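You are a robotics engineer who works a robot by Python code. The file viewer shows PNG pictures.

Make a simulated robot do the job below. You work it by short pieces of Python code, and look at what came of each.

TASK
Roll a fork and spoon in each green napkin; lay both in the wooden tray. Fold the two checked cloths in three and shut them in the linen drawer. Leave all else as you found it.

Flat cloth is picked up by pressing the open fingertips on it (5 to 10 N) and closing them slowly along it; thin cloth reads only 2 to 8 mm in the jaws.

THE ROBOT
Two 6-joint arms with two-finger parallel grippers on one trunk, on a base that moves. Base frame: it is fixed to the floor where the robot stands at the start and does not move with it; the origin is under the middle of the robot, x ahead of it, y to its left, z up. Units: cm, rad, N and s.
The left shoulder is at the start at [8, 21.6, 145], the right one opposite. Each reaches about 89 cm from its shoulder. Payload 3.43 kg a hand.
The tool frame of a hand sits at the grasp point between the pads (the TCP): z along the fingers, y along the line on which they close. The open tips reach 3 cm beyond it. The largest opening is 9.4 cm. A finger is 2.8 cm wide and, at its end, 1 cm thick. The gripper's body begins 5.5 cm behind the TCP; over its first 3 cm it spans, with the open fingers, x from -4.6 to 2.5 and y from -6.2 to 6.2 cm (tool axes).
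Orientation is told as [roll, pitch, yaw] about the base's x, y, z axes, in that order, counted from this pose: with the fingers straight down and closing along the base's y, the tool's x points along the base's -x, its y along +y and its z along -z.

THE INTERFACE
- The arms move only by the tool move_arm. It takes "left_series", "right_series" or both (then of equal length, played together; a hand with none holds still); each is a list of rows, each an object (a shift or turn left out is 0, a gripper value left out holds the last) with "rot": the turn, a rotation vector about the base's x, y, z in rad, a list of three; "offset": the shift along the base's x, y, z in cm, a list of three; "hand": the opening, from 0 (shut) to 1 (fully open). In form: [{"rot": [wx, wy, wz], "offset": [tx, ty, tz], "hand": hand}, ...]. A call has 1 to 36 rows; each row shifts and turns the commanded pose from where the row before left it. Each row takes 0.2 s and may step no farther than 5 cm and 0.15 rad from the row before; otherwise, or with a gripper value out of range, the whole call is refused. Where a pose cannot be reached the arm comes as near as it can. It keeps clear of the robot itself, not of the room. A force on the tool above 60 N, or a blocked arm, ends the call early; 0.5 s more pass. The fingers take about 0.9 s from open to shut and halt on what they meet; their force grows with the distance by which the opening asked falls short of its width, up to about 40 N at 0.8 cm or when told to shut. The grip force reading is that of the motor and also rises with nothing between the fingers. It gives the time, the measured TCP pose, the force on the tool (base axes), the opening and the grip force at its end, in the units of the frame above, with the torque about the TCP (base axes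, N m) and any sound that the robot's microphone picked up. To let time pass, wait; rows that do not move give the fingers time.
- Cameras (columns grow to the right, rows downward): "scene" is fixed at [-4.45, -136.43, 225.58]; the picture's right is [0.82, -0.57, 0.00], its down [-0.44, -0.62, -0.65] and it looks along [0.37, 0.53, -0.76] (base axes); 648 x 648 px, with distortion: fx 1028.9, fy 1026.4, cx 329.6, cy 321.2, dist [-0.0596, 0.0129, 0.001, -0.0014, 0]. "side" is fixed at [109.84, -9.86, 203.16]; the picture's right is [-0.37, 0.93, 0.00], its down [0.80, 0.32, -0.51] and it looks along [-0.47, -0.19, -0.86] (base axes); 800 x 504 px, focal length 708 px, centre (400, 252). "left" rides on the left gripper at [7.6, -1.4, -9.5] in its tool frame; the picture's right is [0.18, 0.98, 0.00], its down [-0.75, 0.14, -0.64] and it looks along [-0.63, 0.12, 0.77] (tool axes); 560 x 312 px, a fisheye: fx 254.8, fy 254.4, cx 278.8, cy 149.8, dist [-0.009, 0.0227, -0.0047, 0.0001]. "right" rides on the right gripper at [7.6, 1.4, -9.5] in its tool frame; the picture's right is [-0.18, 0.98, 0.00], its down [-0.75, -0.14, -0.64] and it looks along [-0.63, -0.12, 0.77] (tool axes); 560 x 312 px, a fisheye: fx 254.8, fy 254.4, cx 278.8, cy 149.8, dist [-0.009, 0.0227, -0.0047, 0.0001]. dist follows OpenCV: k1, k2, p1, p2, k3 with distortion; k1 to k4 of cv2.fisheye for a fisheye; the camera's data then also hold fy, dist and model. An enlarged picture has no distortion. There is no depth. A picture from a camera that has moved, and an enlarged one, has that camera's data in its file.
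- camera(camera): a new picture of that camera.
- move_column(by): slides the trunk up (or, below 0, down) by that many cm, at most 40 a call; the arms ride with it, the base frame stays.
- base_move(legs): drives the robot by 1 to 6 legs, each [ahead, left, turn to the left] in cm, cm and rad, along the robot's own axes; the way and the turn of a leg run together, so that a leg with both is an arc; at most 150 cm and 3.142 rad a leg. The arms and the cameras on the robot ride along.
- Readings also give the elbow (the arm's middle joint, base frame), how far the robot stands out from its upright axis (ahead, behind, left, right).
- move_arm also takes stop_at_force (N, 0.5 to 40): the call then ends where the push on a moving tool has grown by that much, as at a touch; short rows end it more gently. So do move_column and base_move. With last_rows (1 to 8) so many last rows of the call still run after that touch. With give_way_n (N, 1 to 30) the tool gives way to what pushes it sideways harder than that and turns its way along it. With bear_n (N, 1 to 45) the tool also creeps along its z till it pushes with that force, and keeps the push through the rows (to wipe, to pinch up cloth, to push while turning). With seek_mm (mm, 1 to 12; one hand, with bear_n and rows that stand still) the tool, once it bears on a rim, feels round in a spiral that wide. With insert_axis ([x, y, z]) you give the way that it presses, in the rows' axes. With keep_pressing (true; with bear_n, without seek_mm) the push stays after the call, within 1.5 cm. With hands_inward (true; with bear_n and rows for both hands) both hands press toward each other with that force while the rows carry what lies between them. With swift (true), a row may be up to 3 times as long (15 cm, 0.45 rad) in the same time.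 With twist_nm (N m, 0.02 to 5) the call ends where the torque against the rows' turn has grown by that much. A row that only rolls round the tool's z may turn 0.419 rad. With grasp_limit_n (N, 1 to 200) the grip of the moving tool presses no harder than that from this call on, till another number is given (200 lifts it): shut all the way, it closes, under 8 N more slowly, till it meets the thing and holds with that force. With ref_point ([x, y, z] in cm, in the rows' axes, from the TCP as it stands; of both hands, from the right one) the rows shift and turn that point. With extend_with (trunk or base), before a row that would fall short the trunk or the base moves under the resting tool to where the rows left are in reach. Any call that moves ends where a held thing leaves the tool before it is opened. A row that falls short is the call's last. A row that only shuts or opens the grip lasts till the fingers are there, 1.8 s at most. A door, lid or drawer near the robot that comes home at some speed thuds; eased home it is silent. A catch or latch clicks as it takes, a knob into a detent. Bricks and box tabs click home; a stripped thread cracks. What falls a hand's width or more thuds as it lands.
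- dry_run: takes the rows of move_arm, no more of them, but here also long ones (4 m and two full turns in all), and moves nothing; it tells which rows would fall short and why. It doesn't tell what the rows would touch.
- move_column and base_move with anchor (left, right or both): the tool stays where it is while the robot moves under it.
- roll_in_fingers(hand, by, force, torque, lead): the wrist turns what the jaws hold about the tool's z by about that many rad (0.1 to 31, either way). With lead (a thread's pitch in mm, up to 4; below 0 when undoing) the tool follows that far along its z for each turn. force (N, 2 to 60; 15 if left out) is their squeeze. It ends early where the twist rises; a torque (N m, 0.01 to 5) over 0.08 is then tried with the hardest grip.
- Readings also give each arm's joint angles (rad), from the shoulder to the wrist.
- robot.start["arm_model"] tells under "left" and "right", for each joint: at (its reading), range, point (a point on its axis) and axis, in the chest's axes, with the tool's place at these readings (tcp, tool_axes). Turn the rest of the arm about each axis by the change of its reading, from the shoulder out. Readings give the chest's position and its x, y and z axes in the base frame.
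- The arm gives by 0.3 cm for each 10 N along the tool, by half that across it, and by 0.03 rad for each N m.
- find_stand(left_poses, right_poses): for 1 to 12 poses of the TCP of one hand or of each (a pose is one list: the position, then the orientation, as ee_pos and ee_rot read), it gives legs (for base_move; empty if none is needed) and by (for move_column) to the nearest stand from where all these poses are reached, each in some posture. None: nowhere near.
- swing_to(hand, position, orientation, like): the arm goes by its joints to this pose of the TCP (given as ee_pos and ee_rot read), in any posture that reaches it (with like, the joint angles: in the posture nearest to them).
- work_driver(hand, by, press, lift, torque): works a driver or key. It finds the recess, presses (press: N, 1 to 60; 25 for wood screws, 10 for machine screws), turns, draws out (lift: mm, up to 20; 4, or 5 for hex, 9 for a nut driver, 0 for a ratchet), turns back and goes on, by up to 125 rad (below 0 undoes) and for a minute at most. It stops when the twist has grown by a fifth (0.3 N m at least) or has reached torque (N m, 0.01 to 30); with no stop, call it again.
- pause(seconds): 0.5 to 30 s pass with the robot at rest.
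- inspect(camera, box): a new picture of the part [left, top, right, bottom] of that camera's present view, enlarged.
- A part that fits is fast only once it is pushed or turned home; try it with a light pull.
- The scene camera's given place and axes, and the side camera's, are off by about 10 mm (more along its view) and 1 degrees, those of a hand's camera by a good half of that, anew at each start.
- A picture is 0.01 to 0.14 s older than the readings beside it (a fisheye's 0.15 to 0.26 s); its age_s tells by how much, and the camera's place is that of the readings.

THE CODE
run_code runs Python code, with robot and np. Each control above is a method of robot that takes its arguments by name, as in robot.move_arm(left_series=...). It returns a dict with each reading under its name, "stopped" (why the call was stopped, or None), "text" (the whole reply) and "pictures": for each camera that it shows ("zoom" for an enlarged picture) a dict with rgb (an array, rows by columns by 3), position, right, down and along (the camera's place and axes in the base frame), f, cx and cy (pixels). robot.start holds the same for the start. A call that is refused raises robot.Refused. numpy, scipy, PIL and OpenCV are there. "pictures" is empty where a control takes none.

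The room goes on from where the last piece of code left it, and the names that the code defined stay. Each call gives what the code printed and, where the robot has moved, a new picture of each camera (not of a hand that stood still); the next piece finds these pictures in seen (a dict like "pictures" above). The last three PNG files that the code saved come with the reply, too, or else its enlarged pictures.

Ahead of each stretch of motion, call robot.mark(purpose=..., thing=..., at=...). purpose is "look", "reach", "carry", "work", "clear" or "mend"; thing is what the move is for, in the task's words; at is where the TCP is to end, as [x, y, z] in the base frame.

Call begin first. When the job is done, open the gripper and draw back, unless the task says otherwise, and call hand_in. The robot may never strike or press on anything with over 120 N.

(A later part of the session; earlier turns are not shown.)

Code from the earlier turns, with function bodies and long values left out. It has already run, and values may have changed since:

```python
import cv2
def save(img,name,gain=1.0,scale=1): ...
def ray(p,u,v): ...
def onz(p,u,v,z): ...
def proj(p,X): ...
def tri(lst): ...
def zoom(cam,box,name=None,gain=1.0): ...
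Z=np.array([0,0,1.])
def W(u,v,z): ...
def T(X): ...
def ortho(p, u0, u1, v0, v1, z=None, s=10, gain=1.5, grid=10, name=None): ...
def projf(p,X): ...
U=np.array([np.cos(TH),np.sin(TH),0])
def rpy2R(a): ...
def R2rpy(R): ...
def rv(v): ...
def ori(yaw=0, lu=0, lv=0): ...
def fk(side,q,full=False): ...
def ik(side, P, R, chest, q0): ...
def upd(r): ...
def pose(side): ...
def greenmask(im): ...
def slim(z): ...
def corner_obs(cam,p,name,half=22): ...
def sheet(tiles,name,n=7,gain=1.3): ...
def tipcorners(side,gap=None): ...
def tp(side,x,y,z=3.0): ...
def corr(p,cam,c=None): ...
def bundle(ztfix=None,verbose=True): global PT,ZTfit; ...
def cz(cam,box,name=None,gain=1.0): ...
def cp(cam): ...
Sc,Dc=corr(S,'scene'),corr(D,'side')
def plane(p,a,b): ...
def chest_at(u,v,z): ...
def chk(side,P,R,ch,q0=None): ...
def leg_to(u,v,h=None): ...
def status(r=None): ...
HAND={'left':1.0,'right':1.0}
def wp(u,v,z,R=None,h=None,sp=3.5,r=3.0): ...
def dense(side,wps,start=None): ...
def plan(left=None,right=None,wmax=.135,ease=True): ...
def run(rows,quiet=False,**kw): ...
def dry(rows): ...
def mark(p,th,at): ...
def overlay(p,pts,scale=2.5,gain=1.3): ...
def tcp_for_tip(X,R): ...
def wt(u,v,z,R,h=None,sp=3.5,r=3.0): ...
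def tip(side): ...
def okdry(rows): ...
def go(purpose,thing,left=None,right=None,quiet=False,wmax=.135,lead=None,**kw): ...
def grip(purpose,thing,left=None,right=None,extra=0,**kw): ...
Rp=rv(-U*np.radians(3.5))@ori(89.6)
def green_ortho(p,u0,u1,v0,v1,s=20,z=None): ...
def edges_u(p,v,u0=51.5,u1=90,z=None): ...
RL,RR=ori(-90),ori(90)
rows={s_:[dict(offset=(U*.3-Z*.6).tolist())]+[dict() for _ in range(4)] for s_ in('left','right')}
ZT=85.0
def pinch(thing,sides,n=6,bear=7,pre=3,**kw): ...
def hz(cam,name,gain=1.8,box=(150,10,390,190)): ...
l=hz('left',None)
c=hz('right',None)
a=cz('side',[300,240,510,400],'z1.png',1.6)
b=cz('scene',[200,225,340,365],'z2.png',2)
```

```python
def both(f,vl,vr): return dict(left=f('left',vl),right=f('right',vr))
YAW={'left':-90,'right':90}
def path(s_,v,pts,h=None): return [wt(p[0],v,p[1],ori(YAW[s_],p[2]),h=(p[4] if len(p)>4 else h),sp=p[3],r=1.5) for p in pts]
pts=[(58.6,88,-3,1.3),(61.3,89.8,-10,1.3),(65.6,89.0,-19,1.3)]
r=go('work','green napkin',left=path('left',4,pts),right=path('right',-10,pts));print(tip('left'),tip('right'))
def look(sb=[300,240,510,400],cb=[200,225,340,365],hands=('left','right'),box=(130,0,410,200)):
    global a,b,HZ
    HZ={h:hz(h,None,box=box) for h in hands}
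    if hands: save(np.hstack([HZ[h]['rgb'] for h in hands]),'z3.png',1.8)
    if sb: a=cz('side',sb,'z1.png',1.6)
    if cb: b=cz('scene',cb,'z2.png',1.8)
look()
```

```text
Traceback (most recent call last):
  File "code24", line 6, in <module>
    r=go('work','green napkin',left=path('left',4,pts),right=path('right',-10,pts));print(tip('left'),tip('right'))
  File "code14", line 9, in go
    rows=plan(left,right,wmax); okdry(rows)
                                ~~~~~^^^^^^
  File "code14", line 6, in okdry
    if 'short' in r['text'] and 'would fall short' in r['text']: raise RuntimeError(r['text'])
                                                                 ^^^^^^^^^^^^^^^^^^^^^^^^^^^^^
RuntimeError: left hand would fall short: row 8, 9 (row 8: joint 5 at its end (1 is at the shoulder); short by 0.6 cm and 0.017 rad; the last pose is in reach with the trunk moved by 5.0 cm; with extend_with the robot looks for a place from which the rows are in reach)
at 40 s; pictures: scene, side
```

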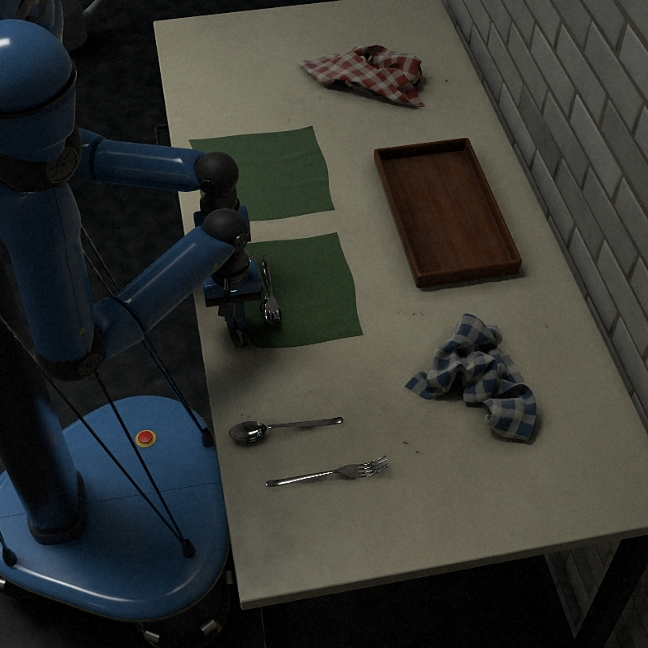

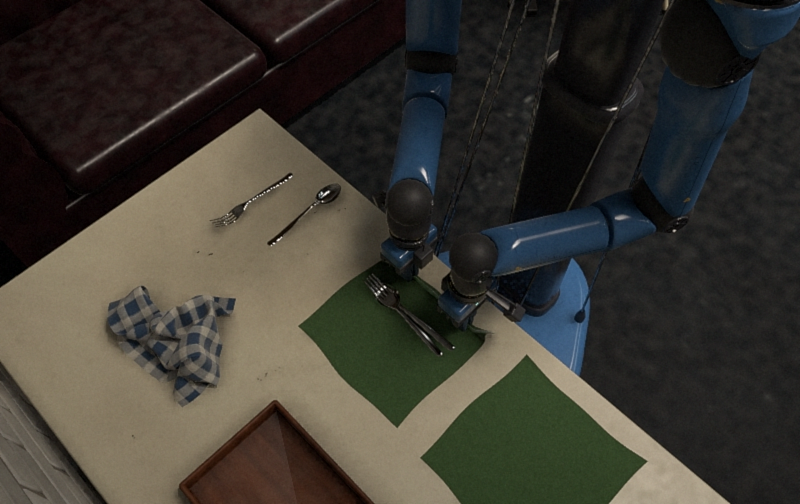

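```python
def look(sb=[300,240,510,400],cb=[200,225,340,365],hands=('left','right'),box=(130,0,410,200)):
    global a,b,HZ
    HZ={h:hz(h,None,box=box) for h in hands}
    if hands: save(np.hstack([HZ[h]['rgb'] for h in hands]),'z3.png',1.8)
    if sb: a=cz('side',sb,'z1.png',1.6)
    if cb: b=cz('scene',cb,'z2.png',1.8)
pts=[(58.6,88,-3,1.3),(61.3,89.8,-8,1.3),(65.6,89.0,-14,1.3)]
r=go('work','green napkin',left=path('left',4,pts),right=path('right',-10,pts));print(tip('left'),tip('right'))
look()
```

```text
left uvz [66.38  4.02 91.65] dir [-0.24  0.   -0.97] y [ 0.97  0.   -0.24] F [1.7 0.2 0.6] gap 0.71 gF 10.5 q [ -18.    4.   97.    4. -114.  -71.]
right uvz [ 66.42 -10.06  91.6 ] dir [-0.25 -0.   -0.97] y [-0.97  0.    0.25] F [ 0.3  1.  -1.1] gap 0.64 gF 4.7 q [ -25.    8.   92.    7. -113.  -63.]
t 42.6 chest [ 26.8  -5.9 145. ] hd -0.41
  | left joints allow a turn about the tool's z of: [1.745, -4.189]
  | right joints allow a turn about the tool's z of: [4.014, -1.92]
[65.66611682  4.03555346 88.73673706] [ 65.66517058 -10.06706045  88.69550826]
at 43 s; pictures: scene, right, left, side, z3.png, z1.png, z2.png
```

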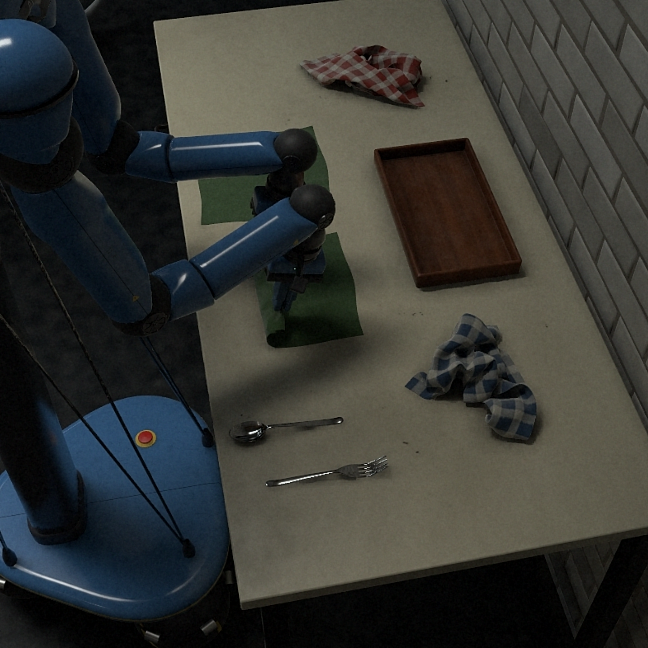

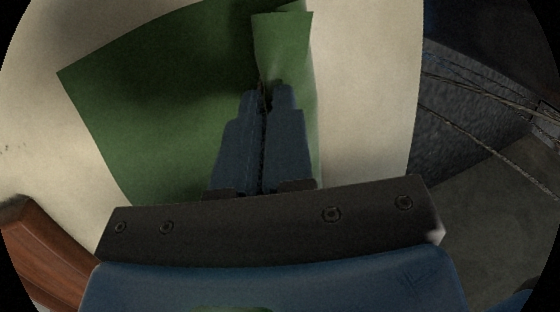

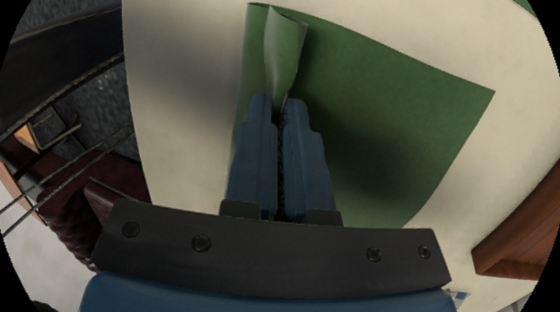

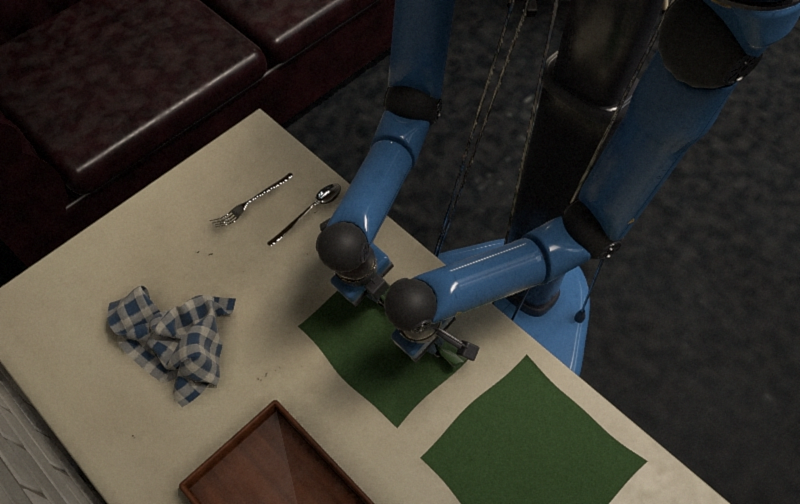

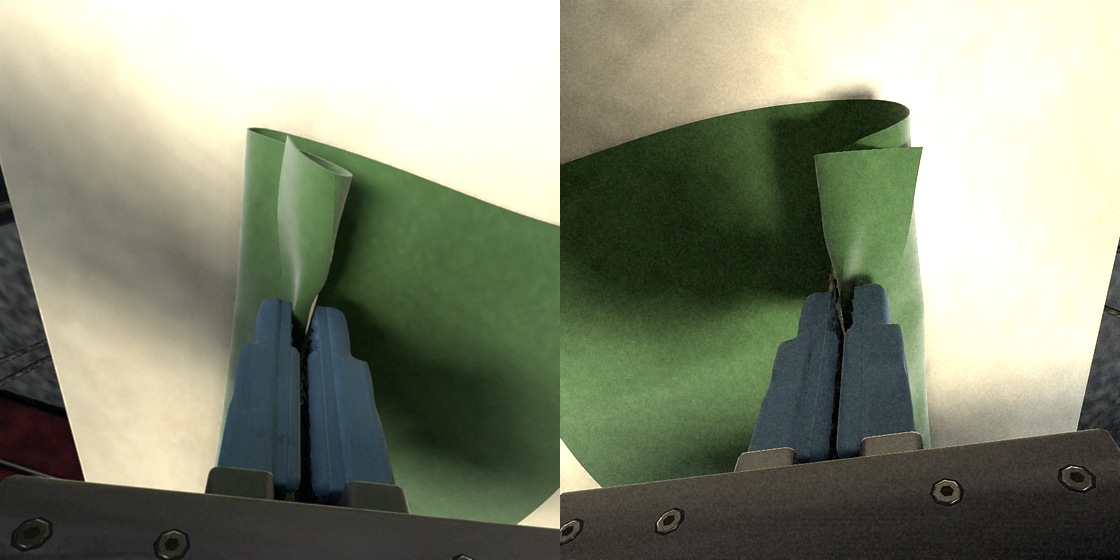

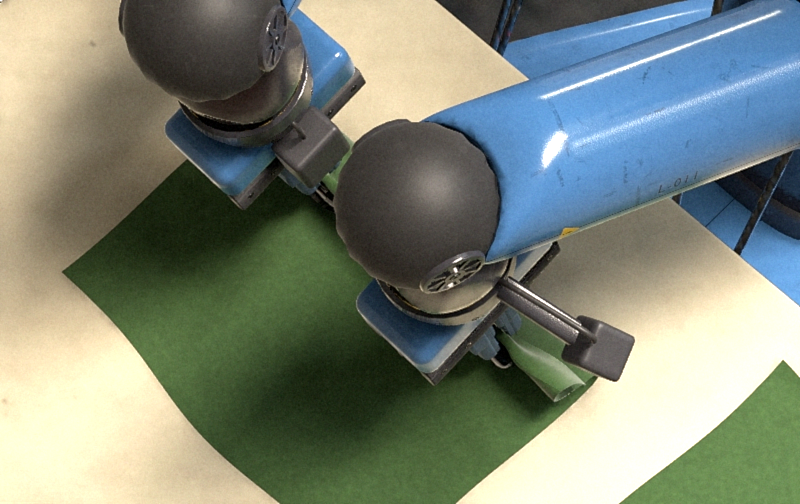

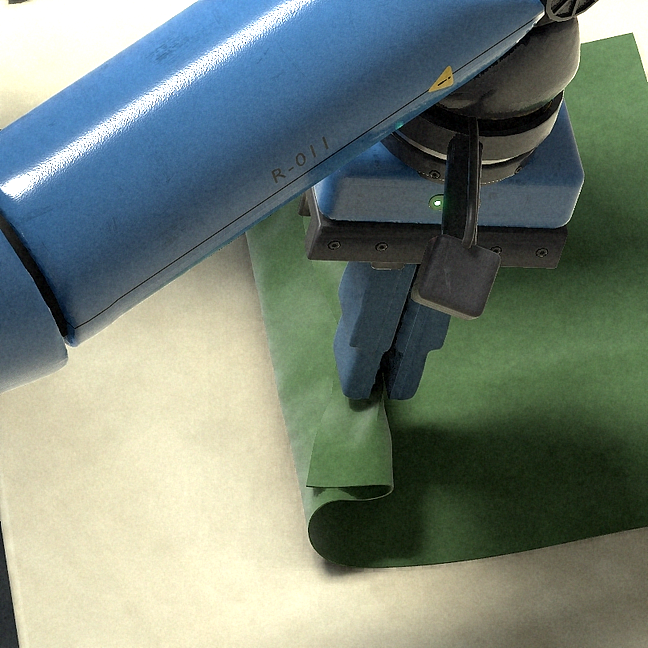

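```python
r=go('work','green napkin',left=path('left',4,[(67.2,86.9,-14,1)]),right=path('right',-10,[(67.2,87.7,-14,1)]),quiet=True)
r=grip('work','green napkin',left=.17,right=.17,quiet=True)
r=go('work','green napkin',left=path('left',4,[(69,86.0,-4,.9),(72.5,85.7,4,.9)]),right=path('right',-10,[(69.3,86.6,-4,.9),(72.5,85.7,4,.9)]));print(tip('left'),tip('right'))
look()
```

```text
left uvz [72.31  4.   88.7 ] dir [ 0.06 -0.   -1.  ] y [1.   0.   0.06] F [2.  0.5 0.6] gap 1.61 gF 0.1 q [-18.   4.  93.  -1. -93. -72.]
right uvz [ 72.23 -10.02  88.73] dir [ 0.07  0.   -1.  ] y [-1.   -0.   -0.07] F [ 1.5 -0.2  1.7] gap 1.54 gF 0.1 q [-26.   7.  90.  -2. -92. -65.]
t 46.8 chest [ 26.8  -5.9 145. ] hd -0.41
  | left joints allow a turn about the tool's z of: [1.745, -4.189]
  | right joints allow a turn about the tool's z of: [4.014, -1.745]
[72.50158217  3.99636493 85.70614789] [ 72.44903214 -10.0216496   85.73798995]
at 47 s; pictures: scene, right, left, side, z3.png, z1.png, z2.png
```

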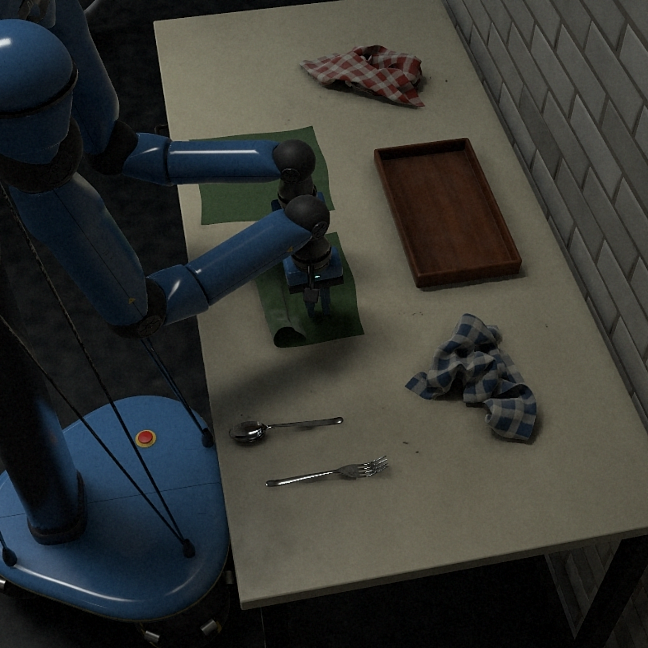

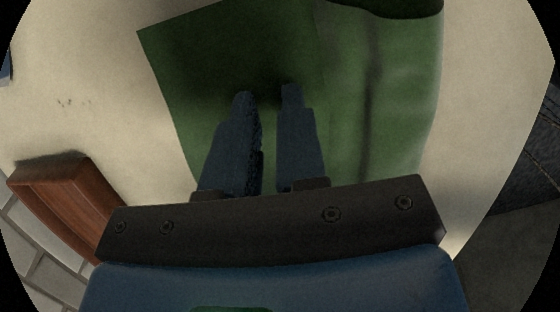

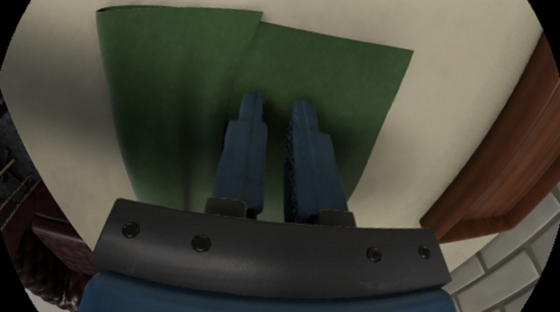

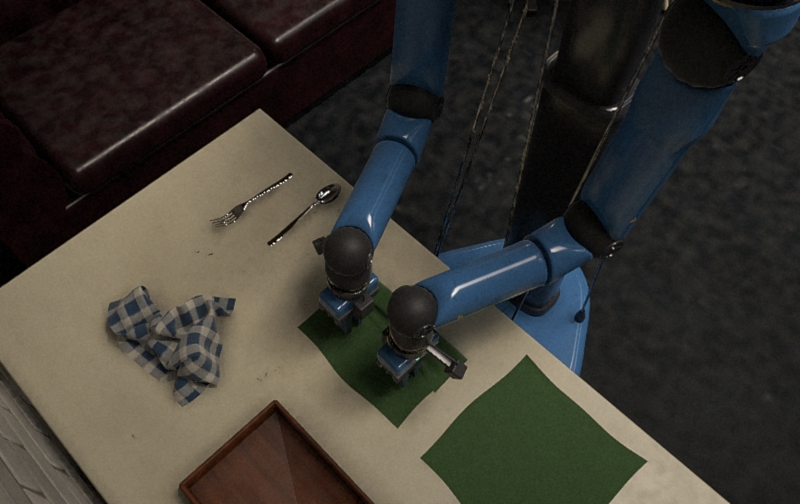

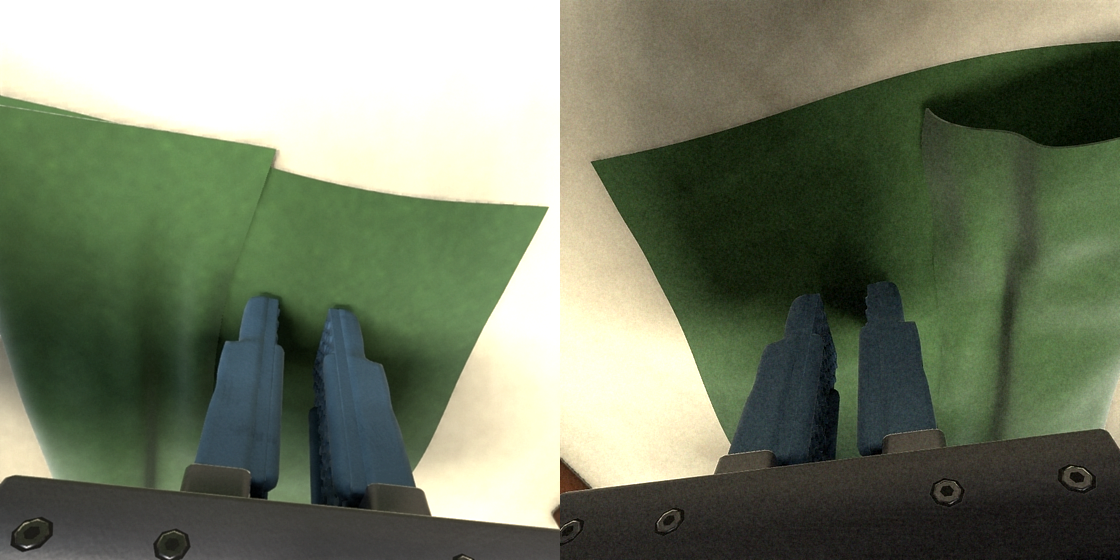

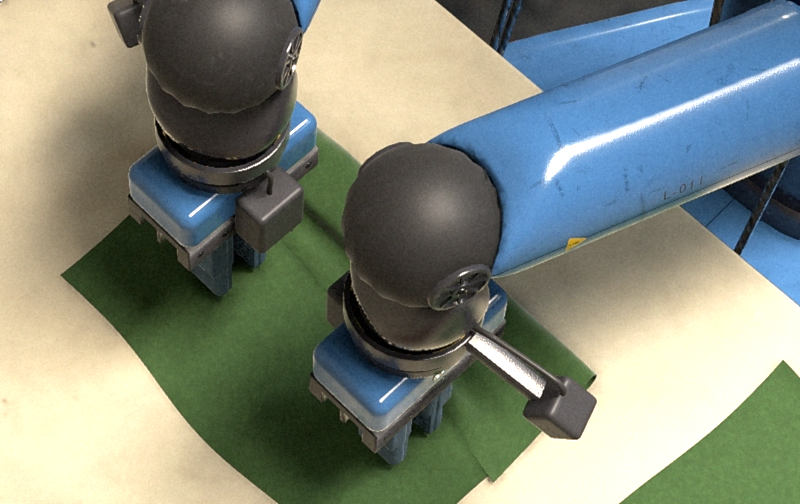

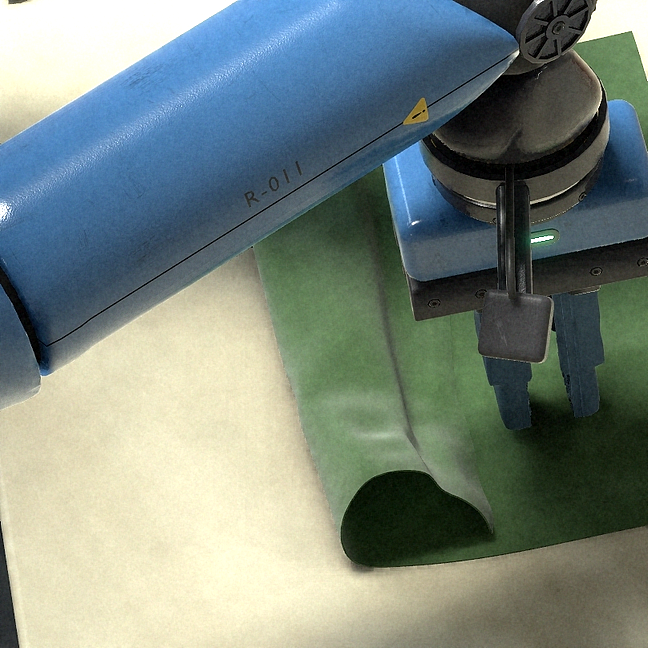

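```python
sd=cp('side');sc=cp('scene')
o1=ortho(sd,52,88,-22,16,z=ZT+.1,s=18,gain=1.7,grid=5);o2=ortho(corr(seen['left'],'left'),52,88,-22,16,z=ZT+.1,s=18,gain=1.7,grid=5)
save(np.hstack([o1,o2]),'o1.png')
for v in(-14,-10,-3,4,8): print(v,np.round(edges_u(sc,v,z=ZT+.1),2),np.round(edges_u(sd,v,z=ZT+.1),2))
```

```text
-14 [63.7  79.25] [74.2  79.35]
-10 [63.15 79.5 ] [62.65 79.5 ]
-3 [62.65 80.3 ] [70.8 80.3]
4 [79.  79.7] [62.5 79.7]
8 [77.6 79.6] [62.55 79.65]
at 47 s; pictures: o1.png
```

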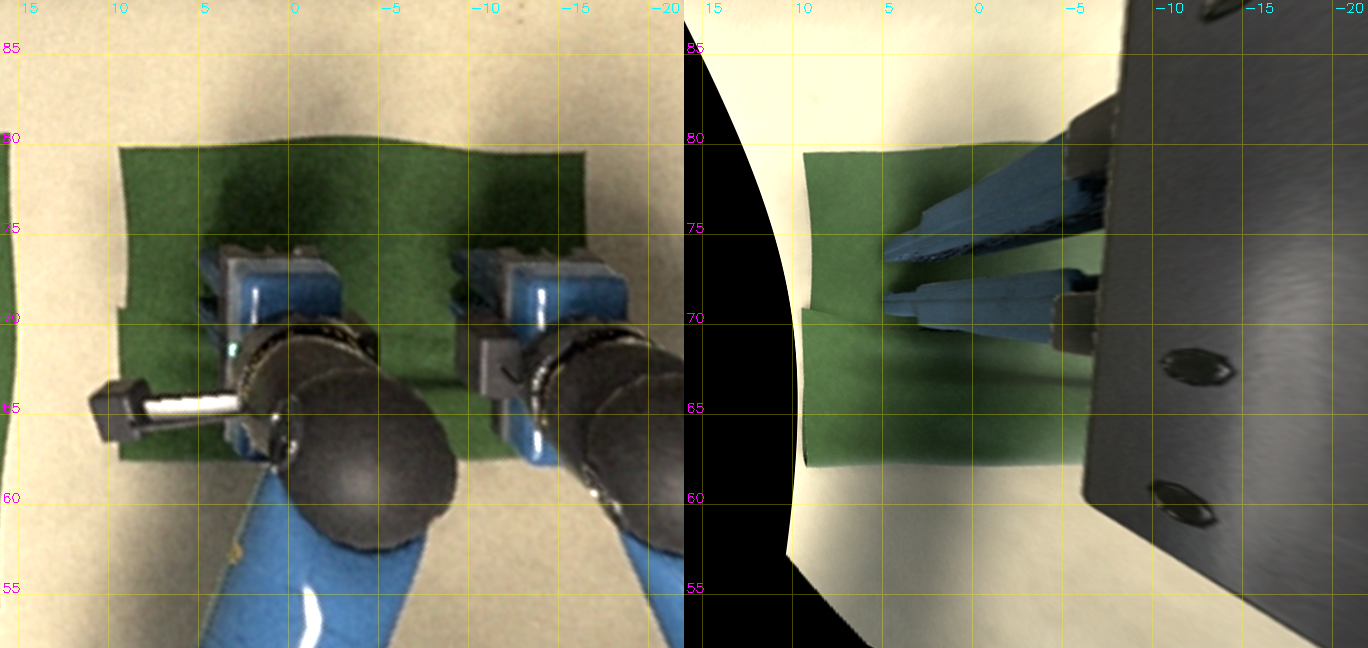

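```python
r=go('reach','green napkin',left=path('left',4,[(74.5,86.6,0,1.8,.3),(77.5,86.3,0,1.5,.34),(77.5,85.3,0,1,.34)]),right=path('right',-10,[(74.5,86.6,0,1.8,.3),(77.3,86.3,0,1.5,.34),(77.3,85.3,0,1,.34)]),quiet=True)
r=pinch('green napkin',['left','right'],n=4);print(tip('left'),tip('right'))
look()
```

```text
left uvz [77.53  3.98 88.13] dir [ 0.01 -0.   -1.  ] y [ 1.   -0.    0.01] F [1.4 1.7 8.7] gap 0.18 gF 32.8 q [-15.  14.  79.   0. -92. -75.]
right uvz [77.36 -9.94 88.17] dir [-0.  0. -1.] y [-1. -0.  0.] F [1.5 1.2 6.6] gap 0.18 gF 36.1 q [-22.  17.  75.   0. -92. -68.]
t 51.7 chest [ 26.7  -5.9 145. ] hd -0.412
  | left_mean force: [1.81, 0.13, 6.19]
  | right_mean force: [1.02, -0.45, 6.31]
  | left joints allow a turn about the tool's z of: [1.571, -4.189]
  | right joints allow a turn about the tool's z of: [4.189, -1.745]
[77.55654673  3.97233965 85.1301275 ] [77.36113066 -9.92844703 85.1700375 ]
at 52 s; pictures: scene, right, left, side, z3.png, z1.png, z2.png
```

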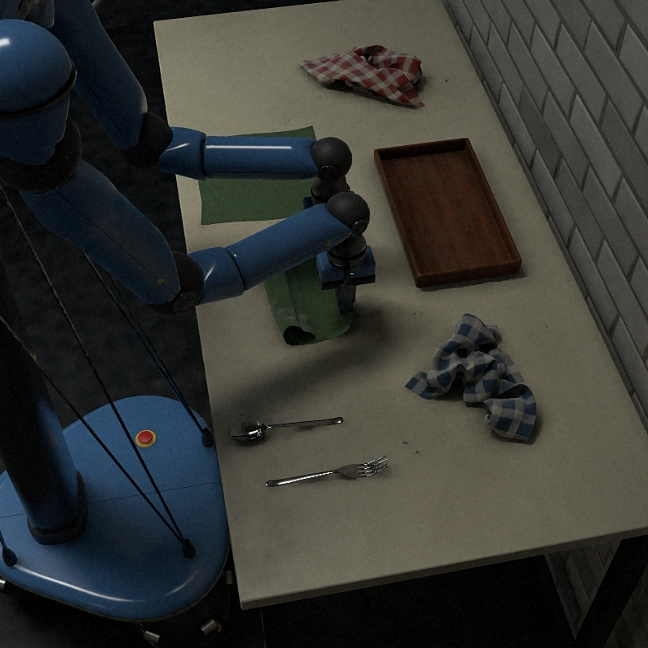

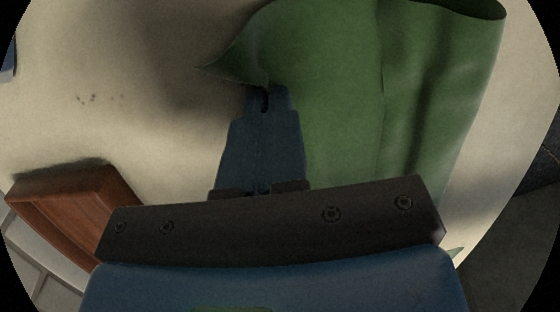

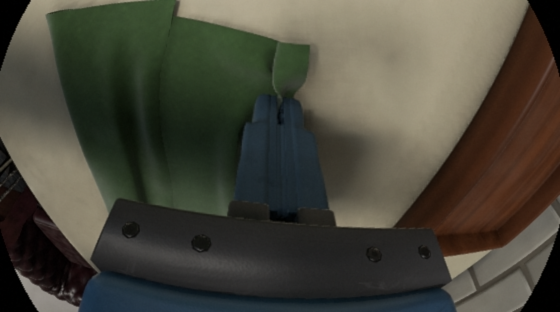

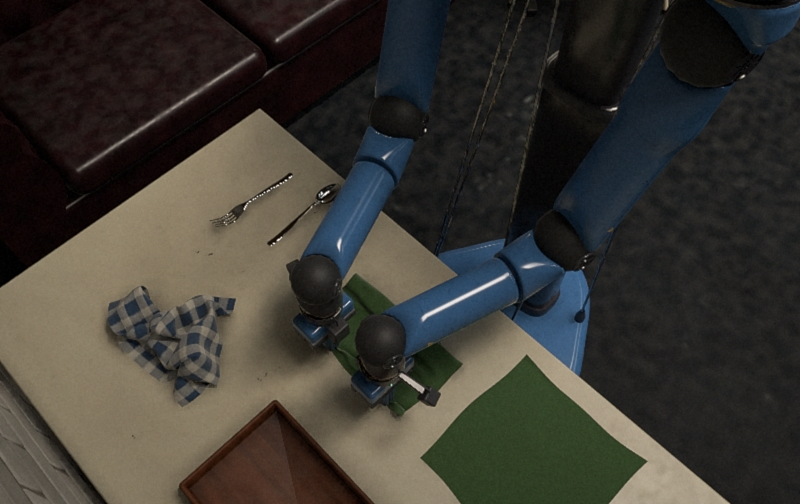

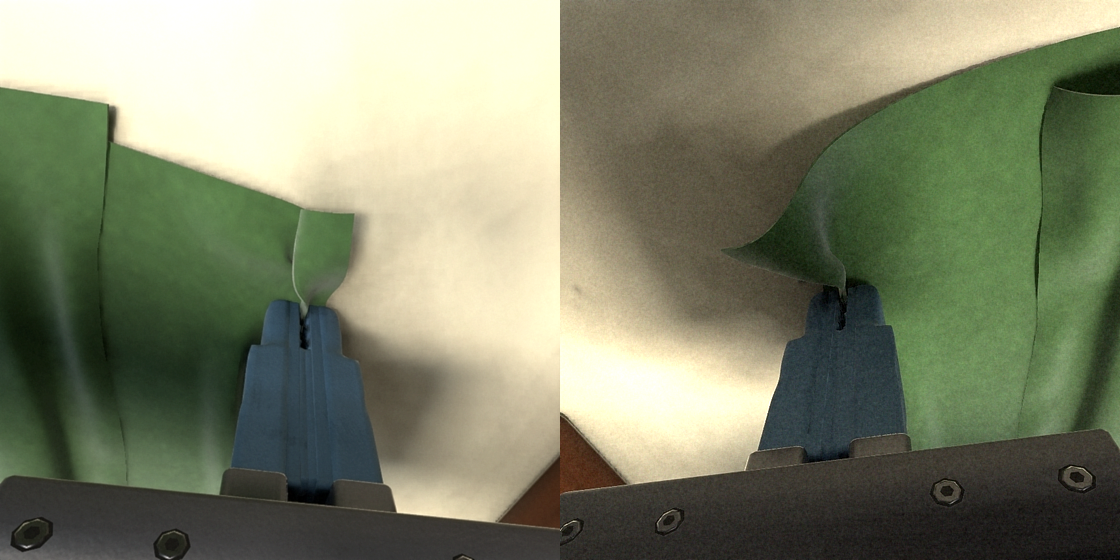

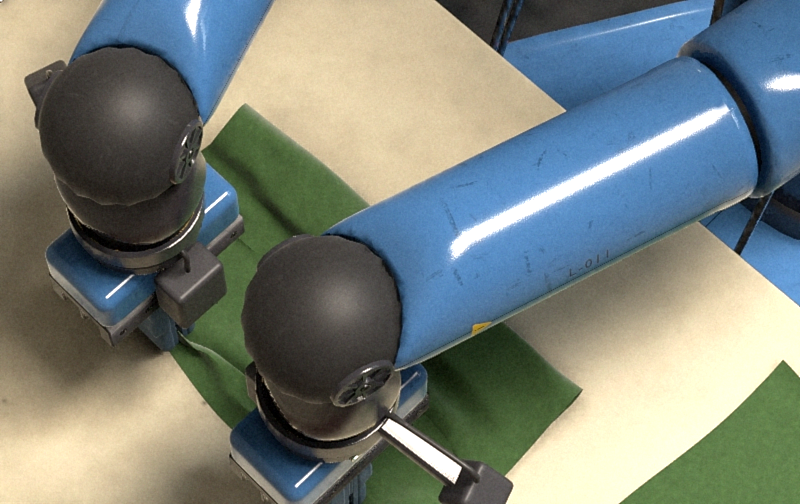

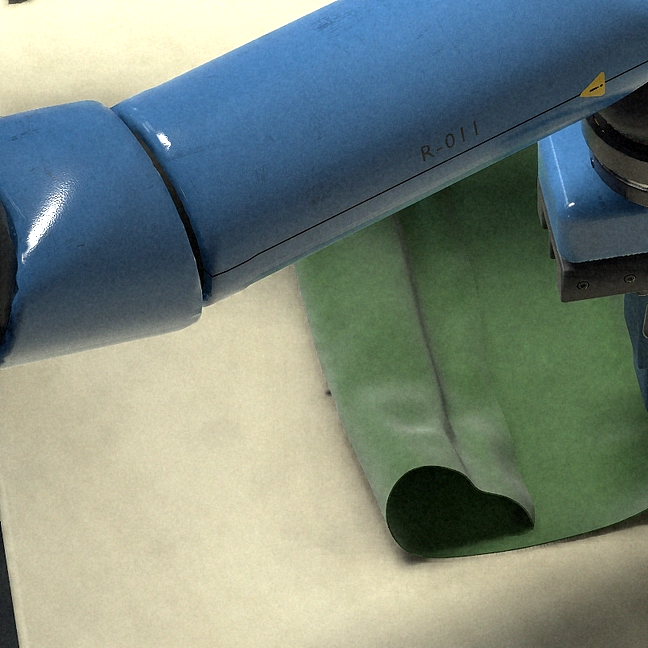

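```python
pl=[(76.3,89,4,1.6),(73.3,92.2,10,1.8),(68.5,92.8,17,1.8),(64.3,90.6,25,1.6),(61.8,87.0,30,1.2)]
pr=[(76.3,89,4,1.6),(73.3,92.2,10,1.8),(68.7,92.8,17,1.8),(64.8,91.0,25,1.6),(62.5,87.8,30,1.2)]
r=go('work','green napkin',left=path('left',4,pl),right=path('right',-10,pr));print(tip('left'),tip('right'))
look()
```

```text
left uvz [60.2   4.04 89.15] dir [ 0.49  0.   -0.87] y [0.87 0.   0.49] F [-0.2 -0.4  0.7] gap 0.18 gF 32.9 q [-37. -26. 116. -19. -67. -49.]
right uvz [ 60.9  -10.04  90.16] dir [ 0.5  -0.   -0.87] y [-0.87 -0.   -0.5 ] F [0.6 4.6 2.4] gap 0.18 gF 36.8 q [-48. -19. 113. -23. -74. -40.]
t 55.5 chest [ 26.8  -5.9 145. ] hd -0.41
  | left joints allow a turn about the tool's z of: [2.094, -3.84]
  | right joints allow a turn about the tool's z of: [3.665, -2.269]
[61.67616129  4.04010007 86.53617185] [ 62.39665112 -10.04303127  87.55953415]
at 55 s; pictures: scene, right, left, side, z3.png, z1.png, z2.png
```

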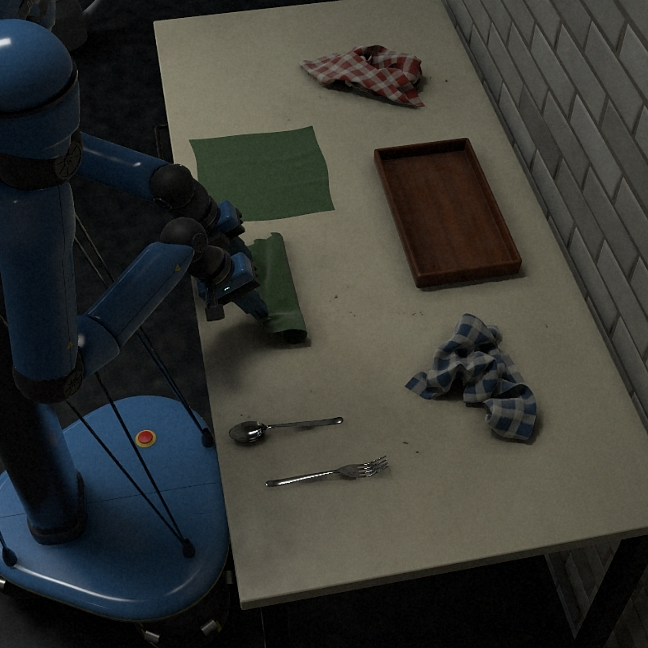

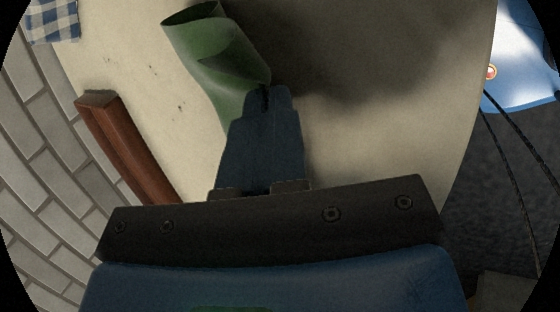

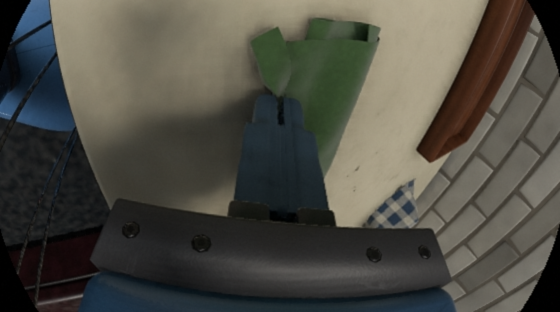

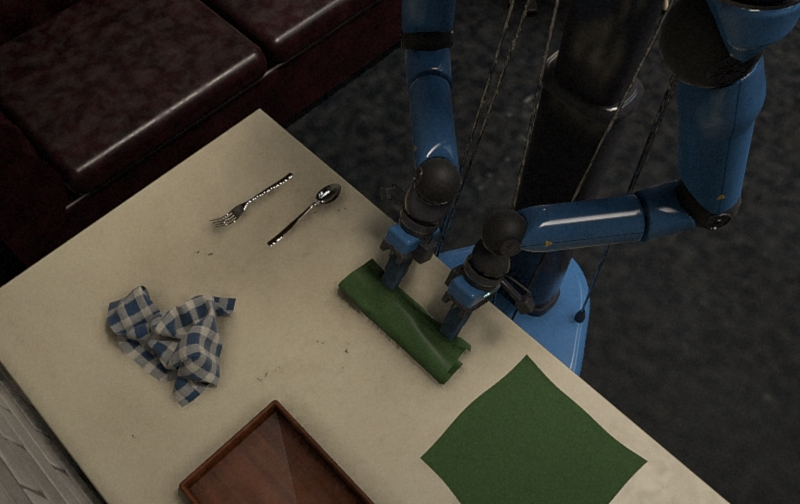

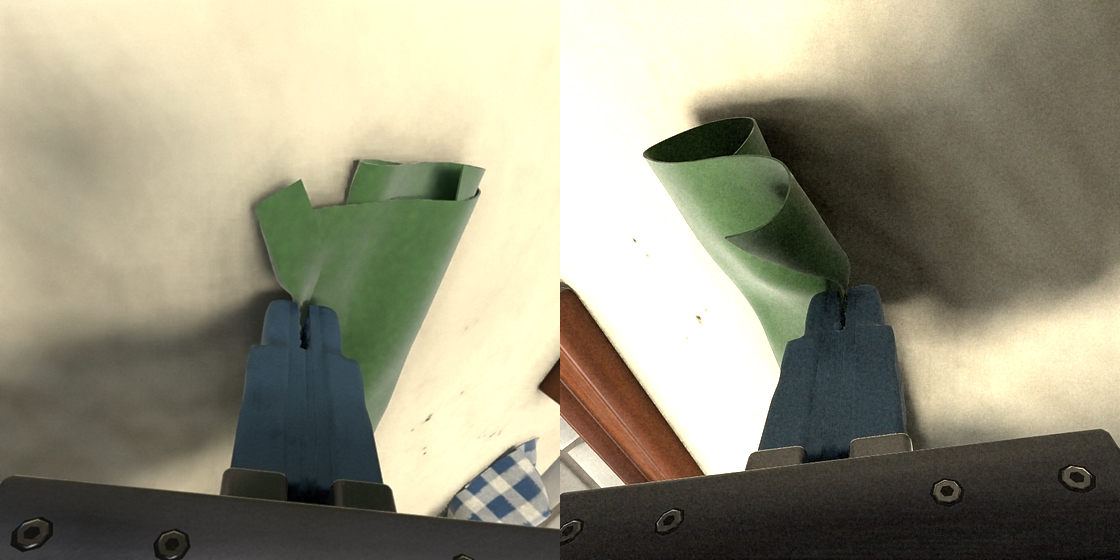

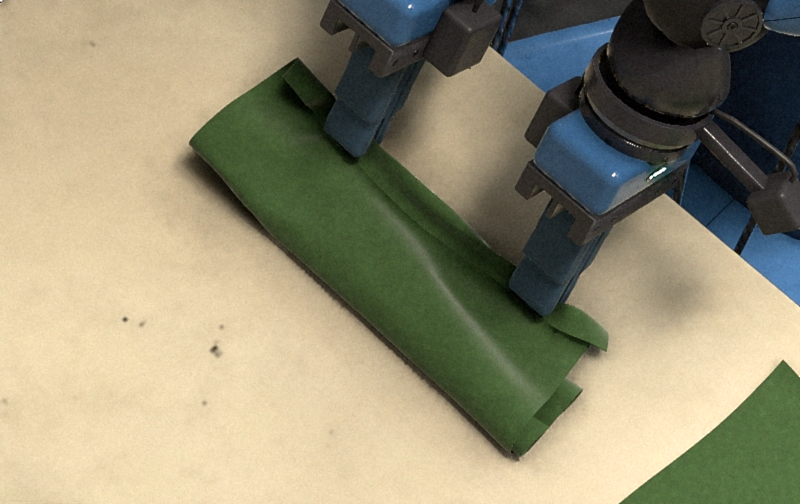

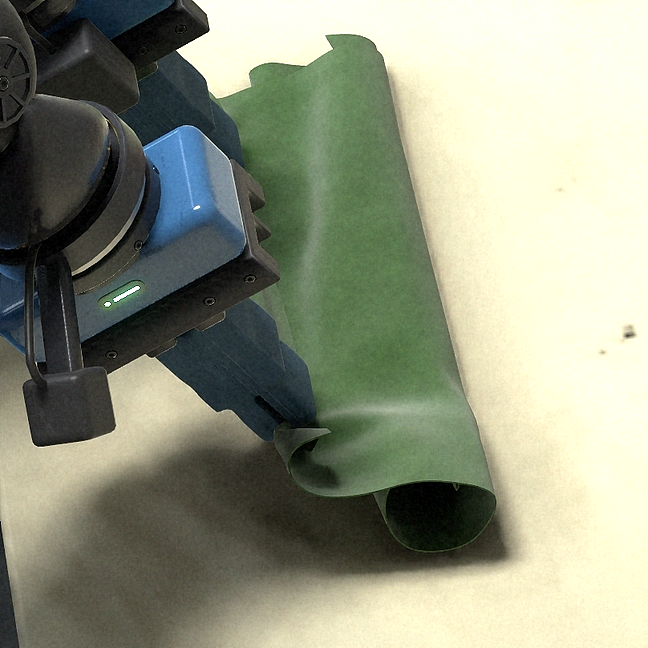

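```python
r=go('work','green napkin',left=path('left',4,[(61.5,86.3,24,1)]),right=path('right',-10,[(61.9,86.6,24,1)]),quiet=True)
r=grip('work','green napkin',left=.17,right=.17,quiet=True)
pts=[(59.8,86.0,10,.9),(56.5,85.7,-2,1.0),(56,88,-2,1.5,.3)]
r=go('work','green napkin',left=path('left',4,pts),right=path('right',-10,pts));print(tip('left'),tip('right'))
look()
```

```text
left uvz [56.14  4.04 91.01] dir [-0.03 -0.   -1.  ] y [ 1.   -0.   -0.03] F [ 2.   0.1 -1. ] gap 2.78 gF 0.0 q [ -28.  -17.  118.    1. -103.  -62.]
right uvz [56.12 -9.96 90.97] dir [-0.04 -0.01 -1.  ] y [-1.    0.    0.03] F [0.8 0.6 0.4] gap 2.78 gF 0.0 q [ -39.  -12.  113.    1. -103.  -51.]
t 59.0 chest [ 26.9  -5.9 145. ] hd -0.41
  | left joints allow a turn about the tool's z of: [1.92, -4.014]
  | right joints allow a turn about the tool's z of: [3.84, -2.094]
[56.03735408  4.03090498 88.01184331] [56.01276281 -9.99066229 87.97195874]
at 59 s; pictures: scene, right, left, side, z3.png, z1.png, z2.png
```

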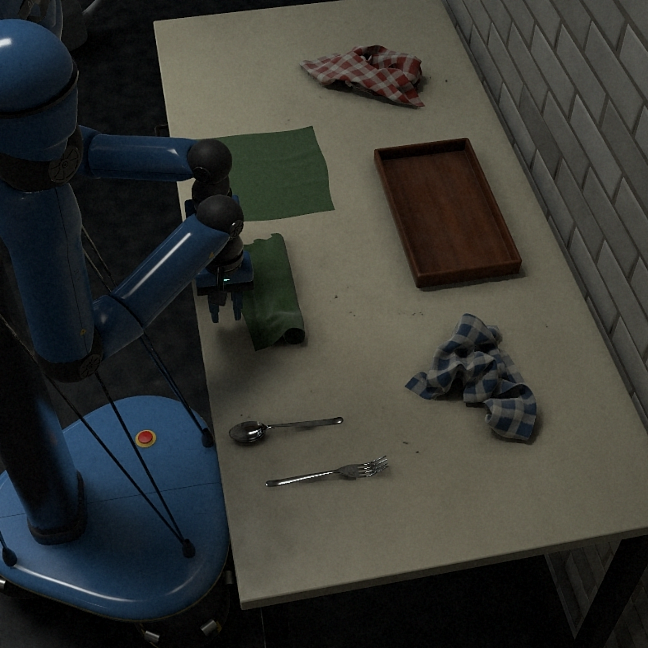

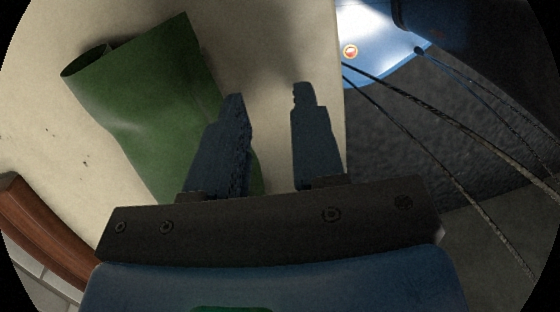

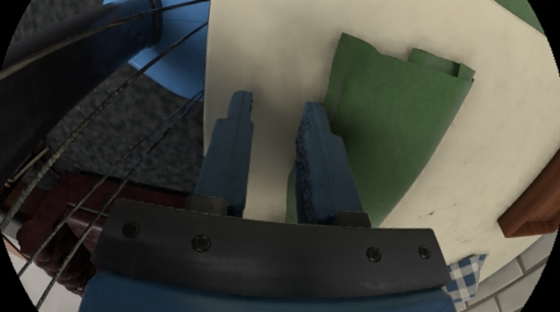

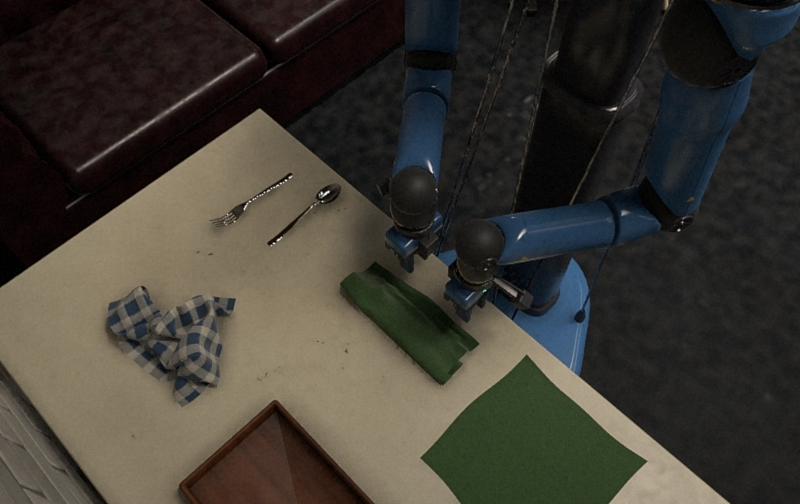

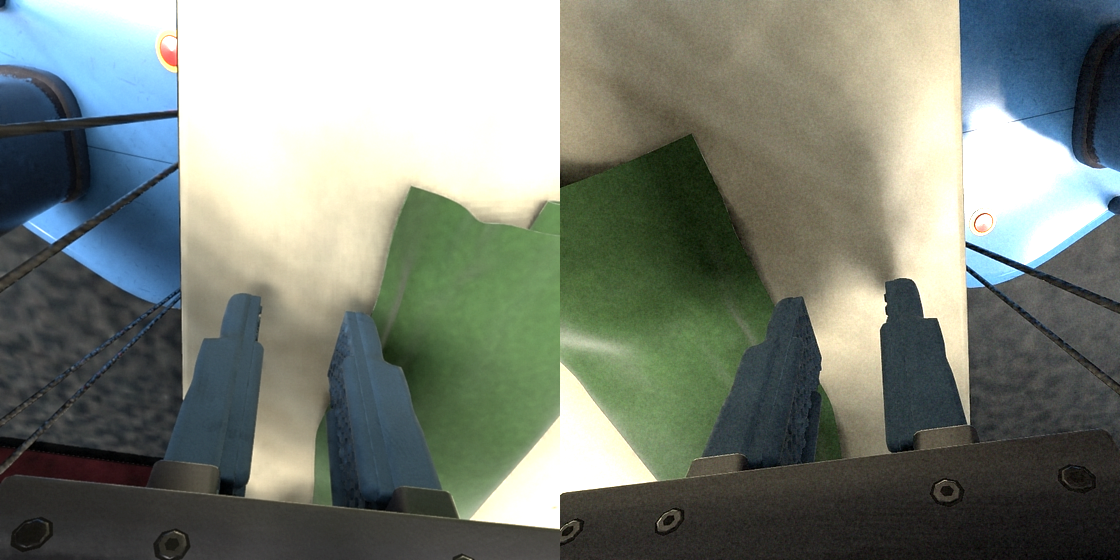

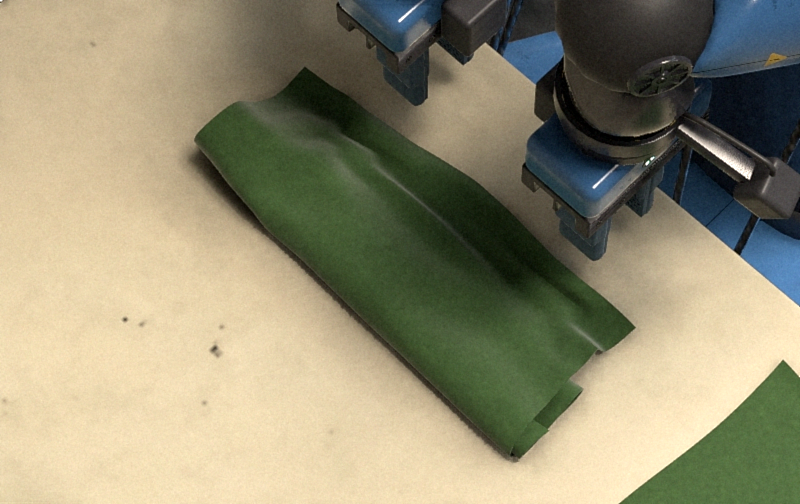

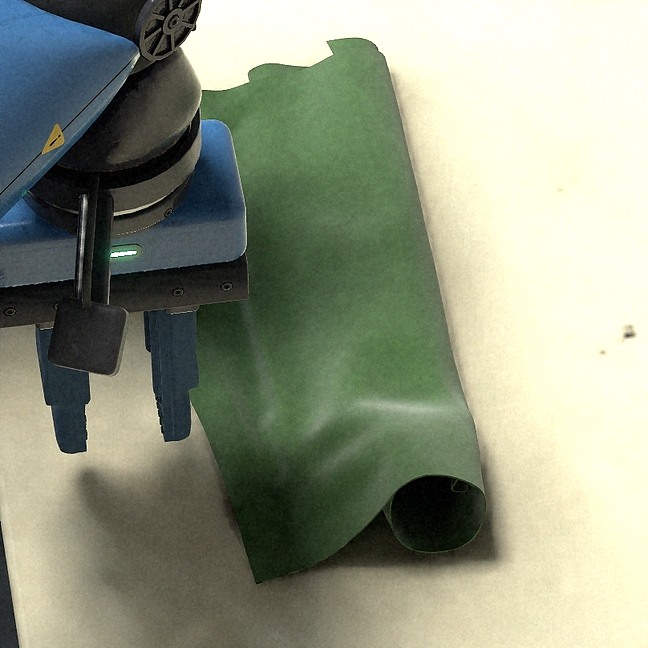

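```python
o1=ortho(a,54,76,-20,14,z=ZT+.3,s=22,gain=1.8,grid=2);o2=ortho(b,54,76,-20,14,z=ZT+.3,s=22,gain=2.2,grid=2)
save(np.hstack([o1,o2]),'o1.png')
e=cz('scene',[262,310,316,364],None);save((255*(e['rgb']/255.)**.5),'z2.png')
l=cz('left',[380,10,490,120],None);save((255*(l['rgb']/255.)**.7),'z3.png')
```

```text
at 59 s; pictures: o1.png, z2.png, z3.png
```

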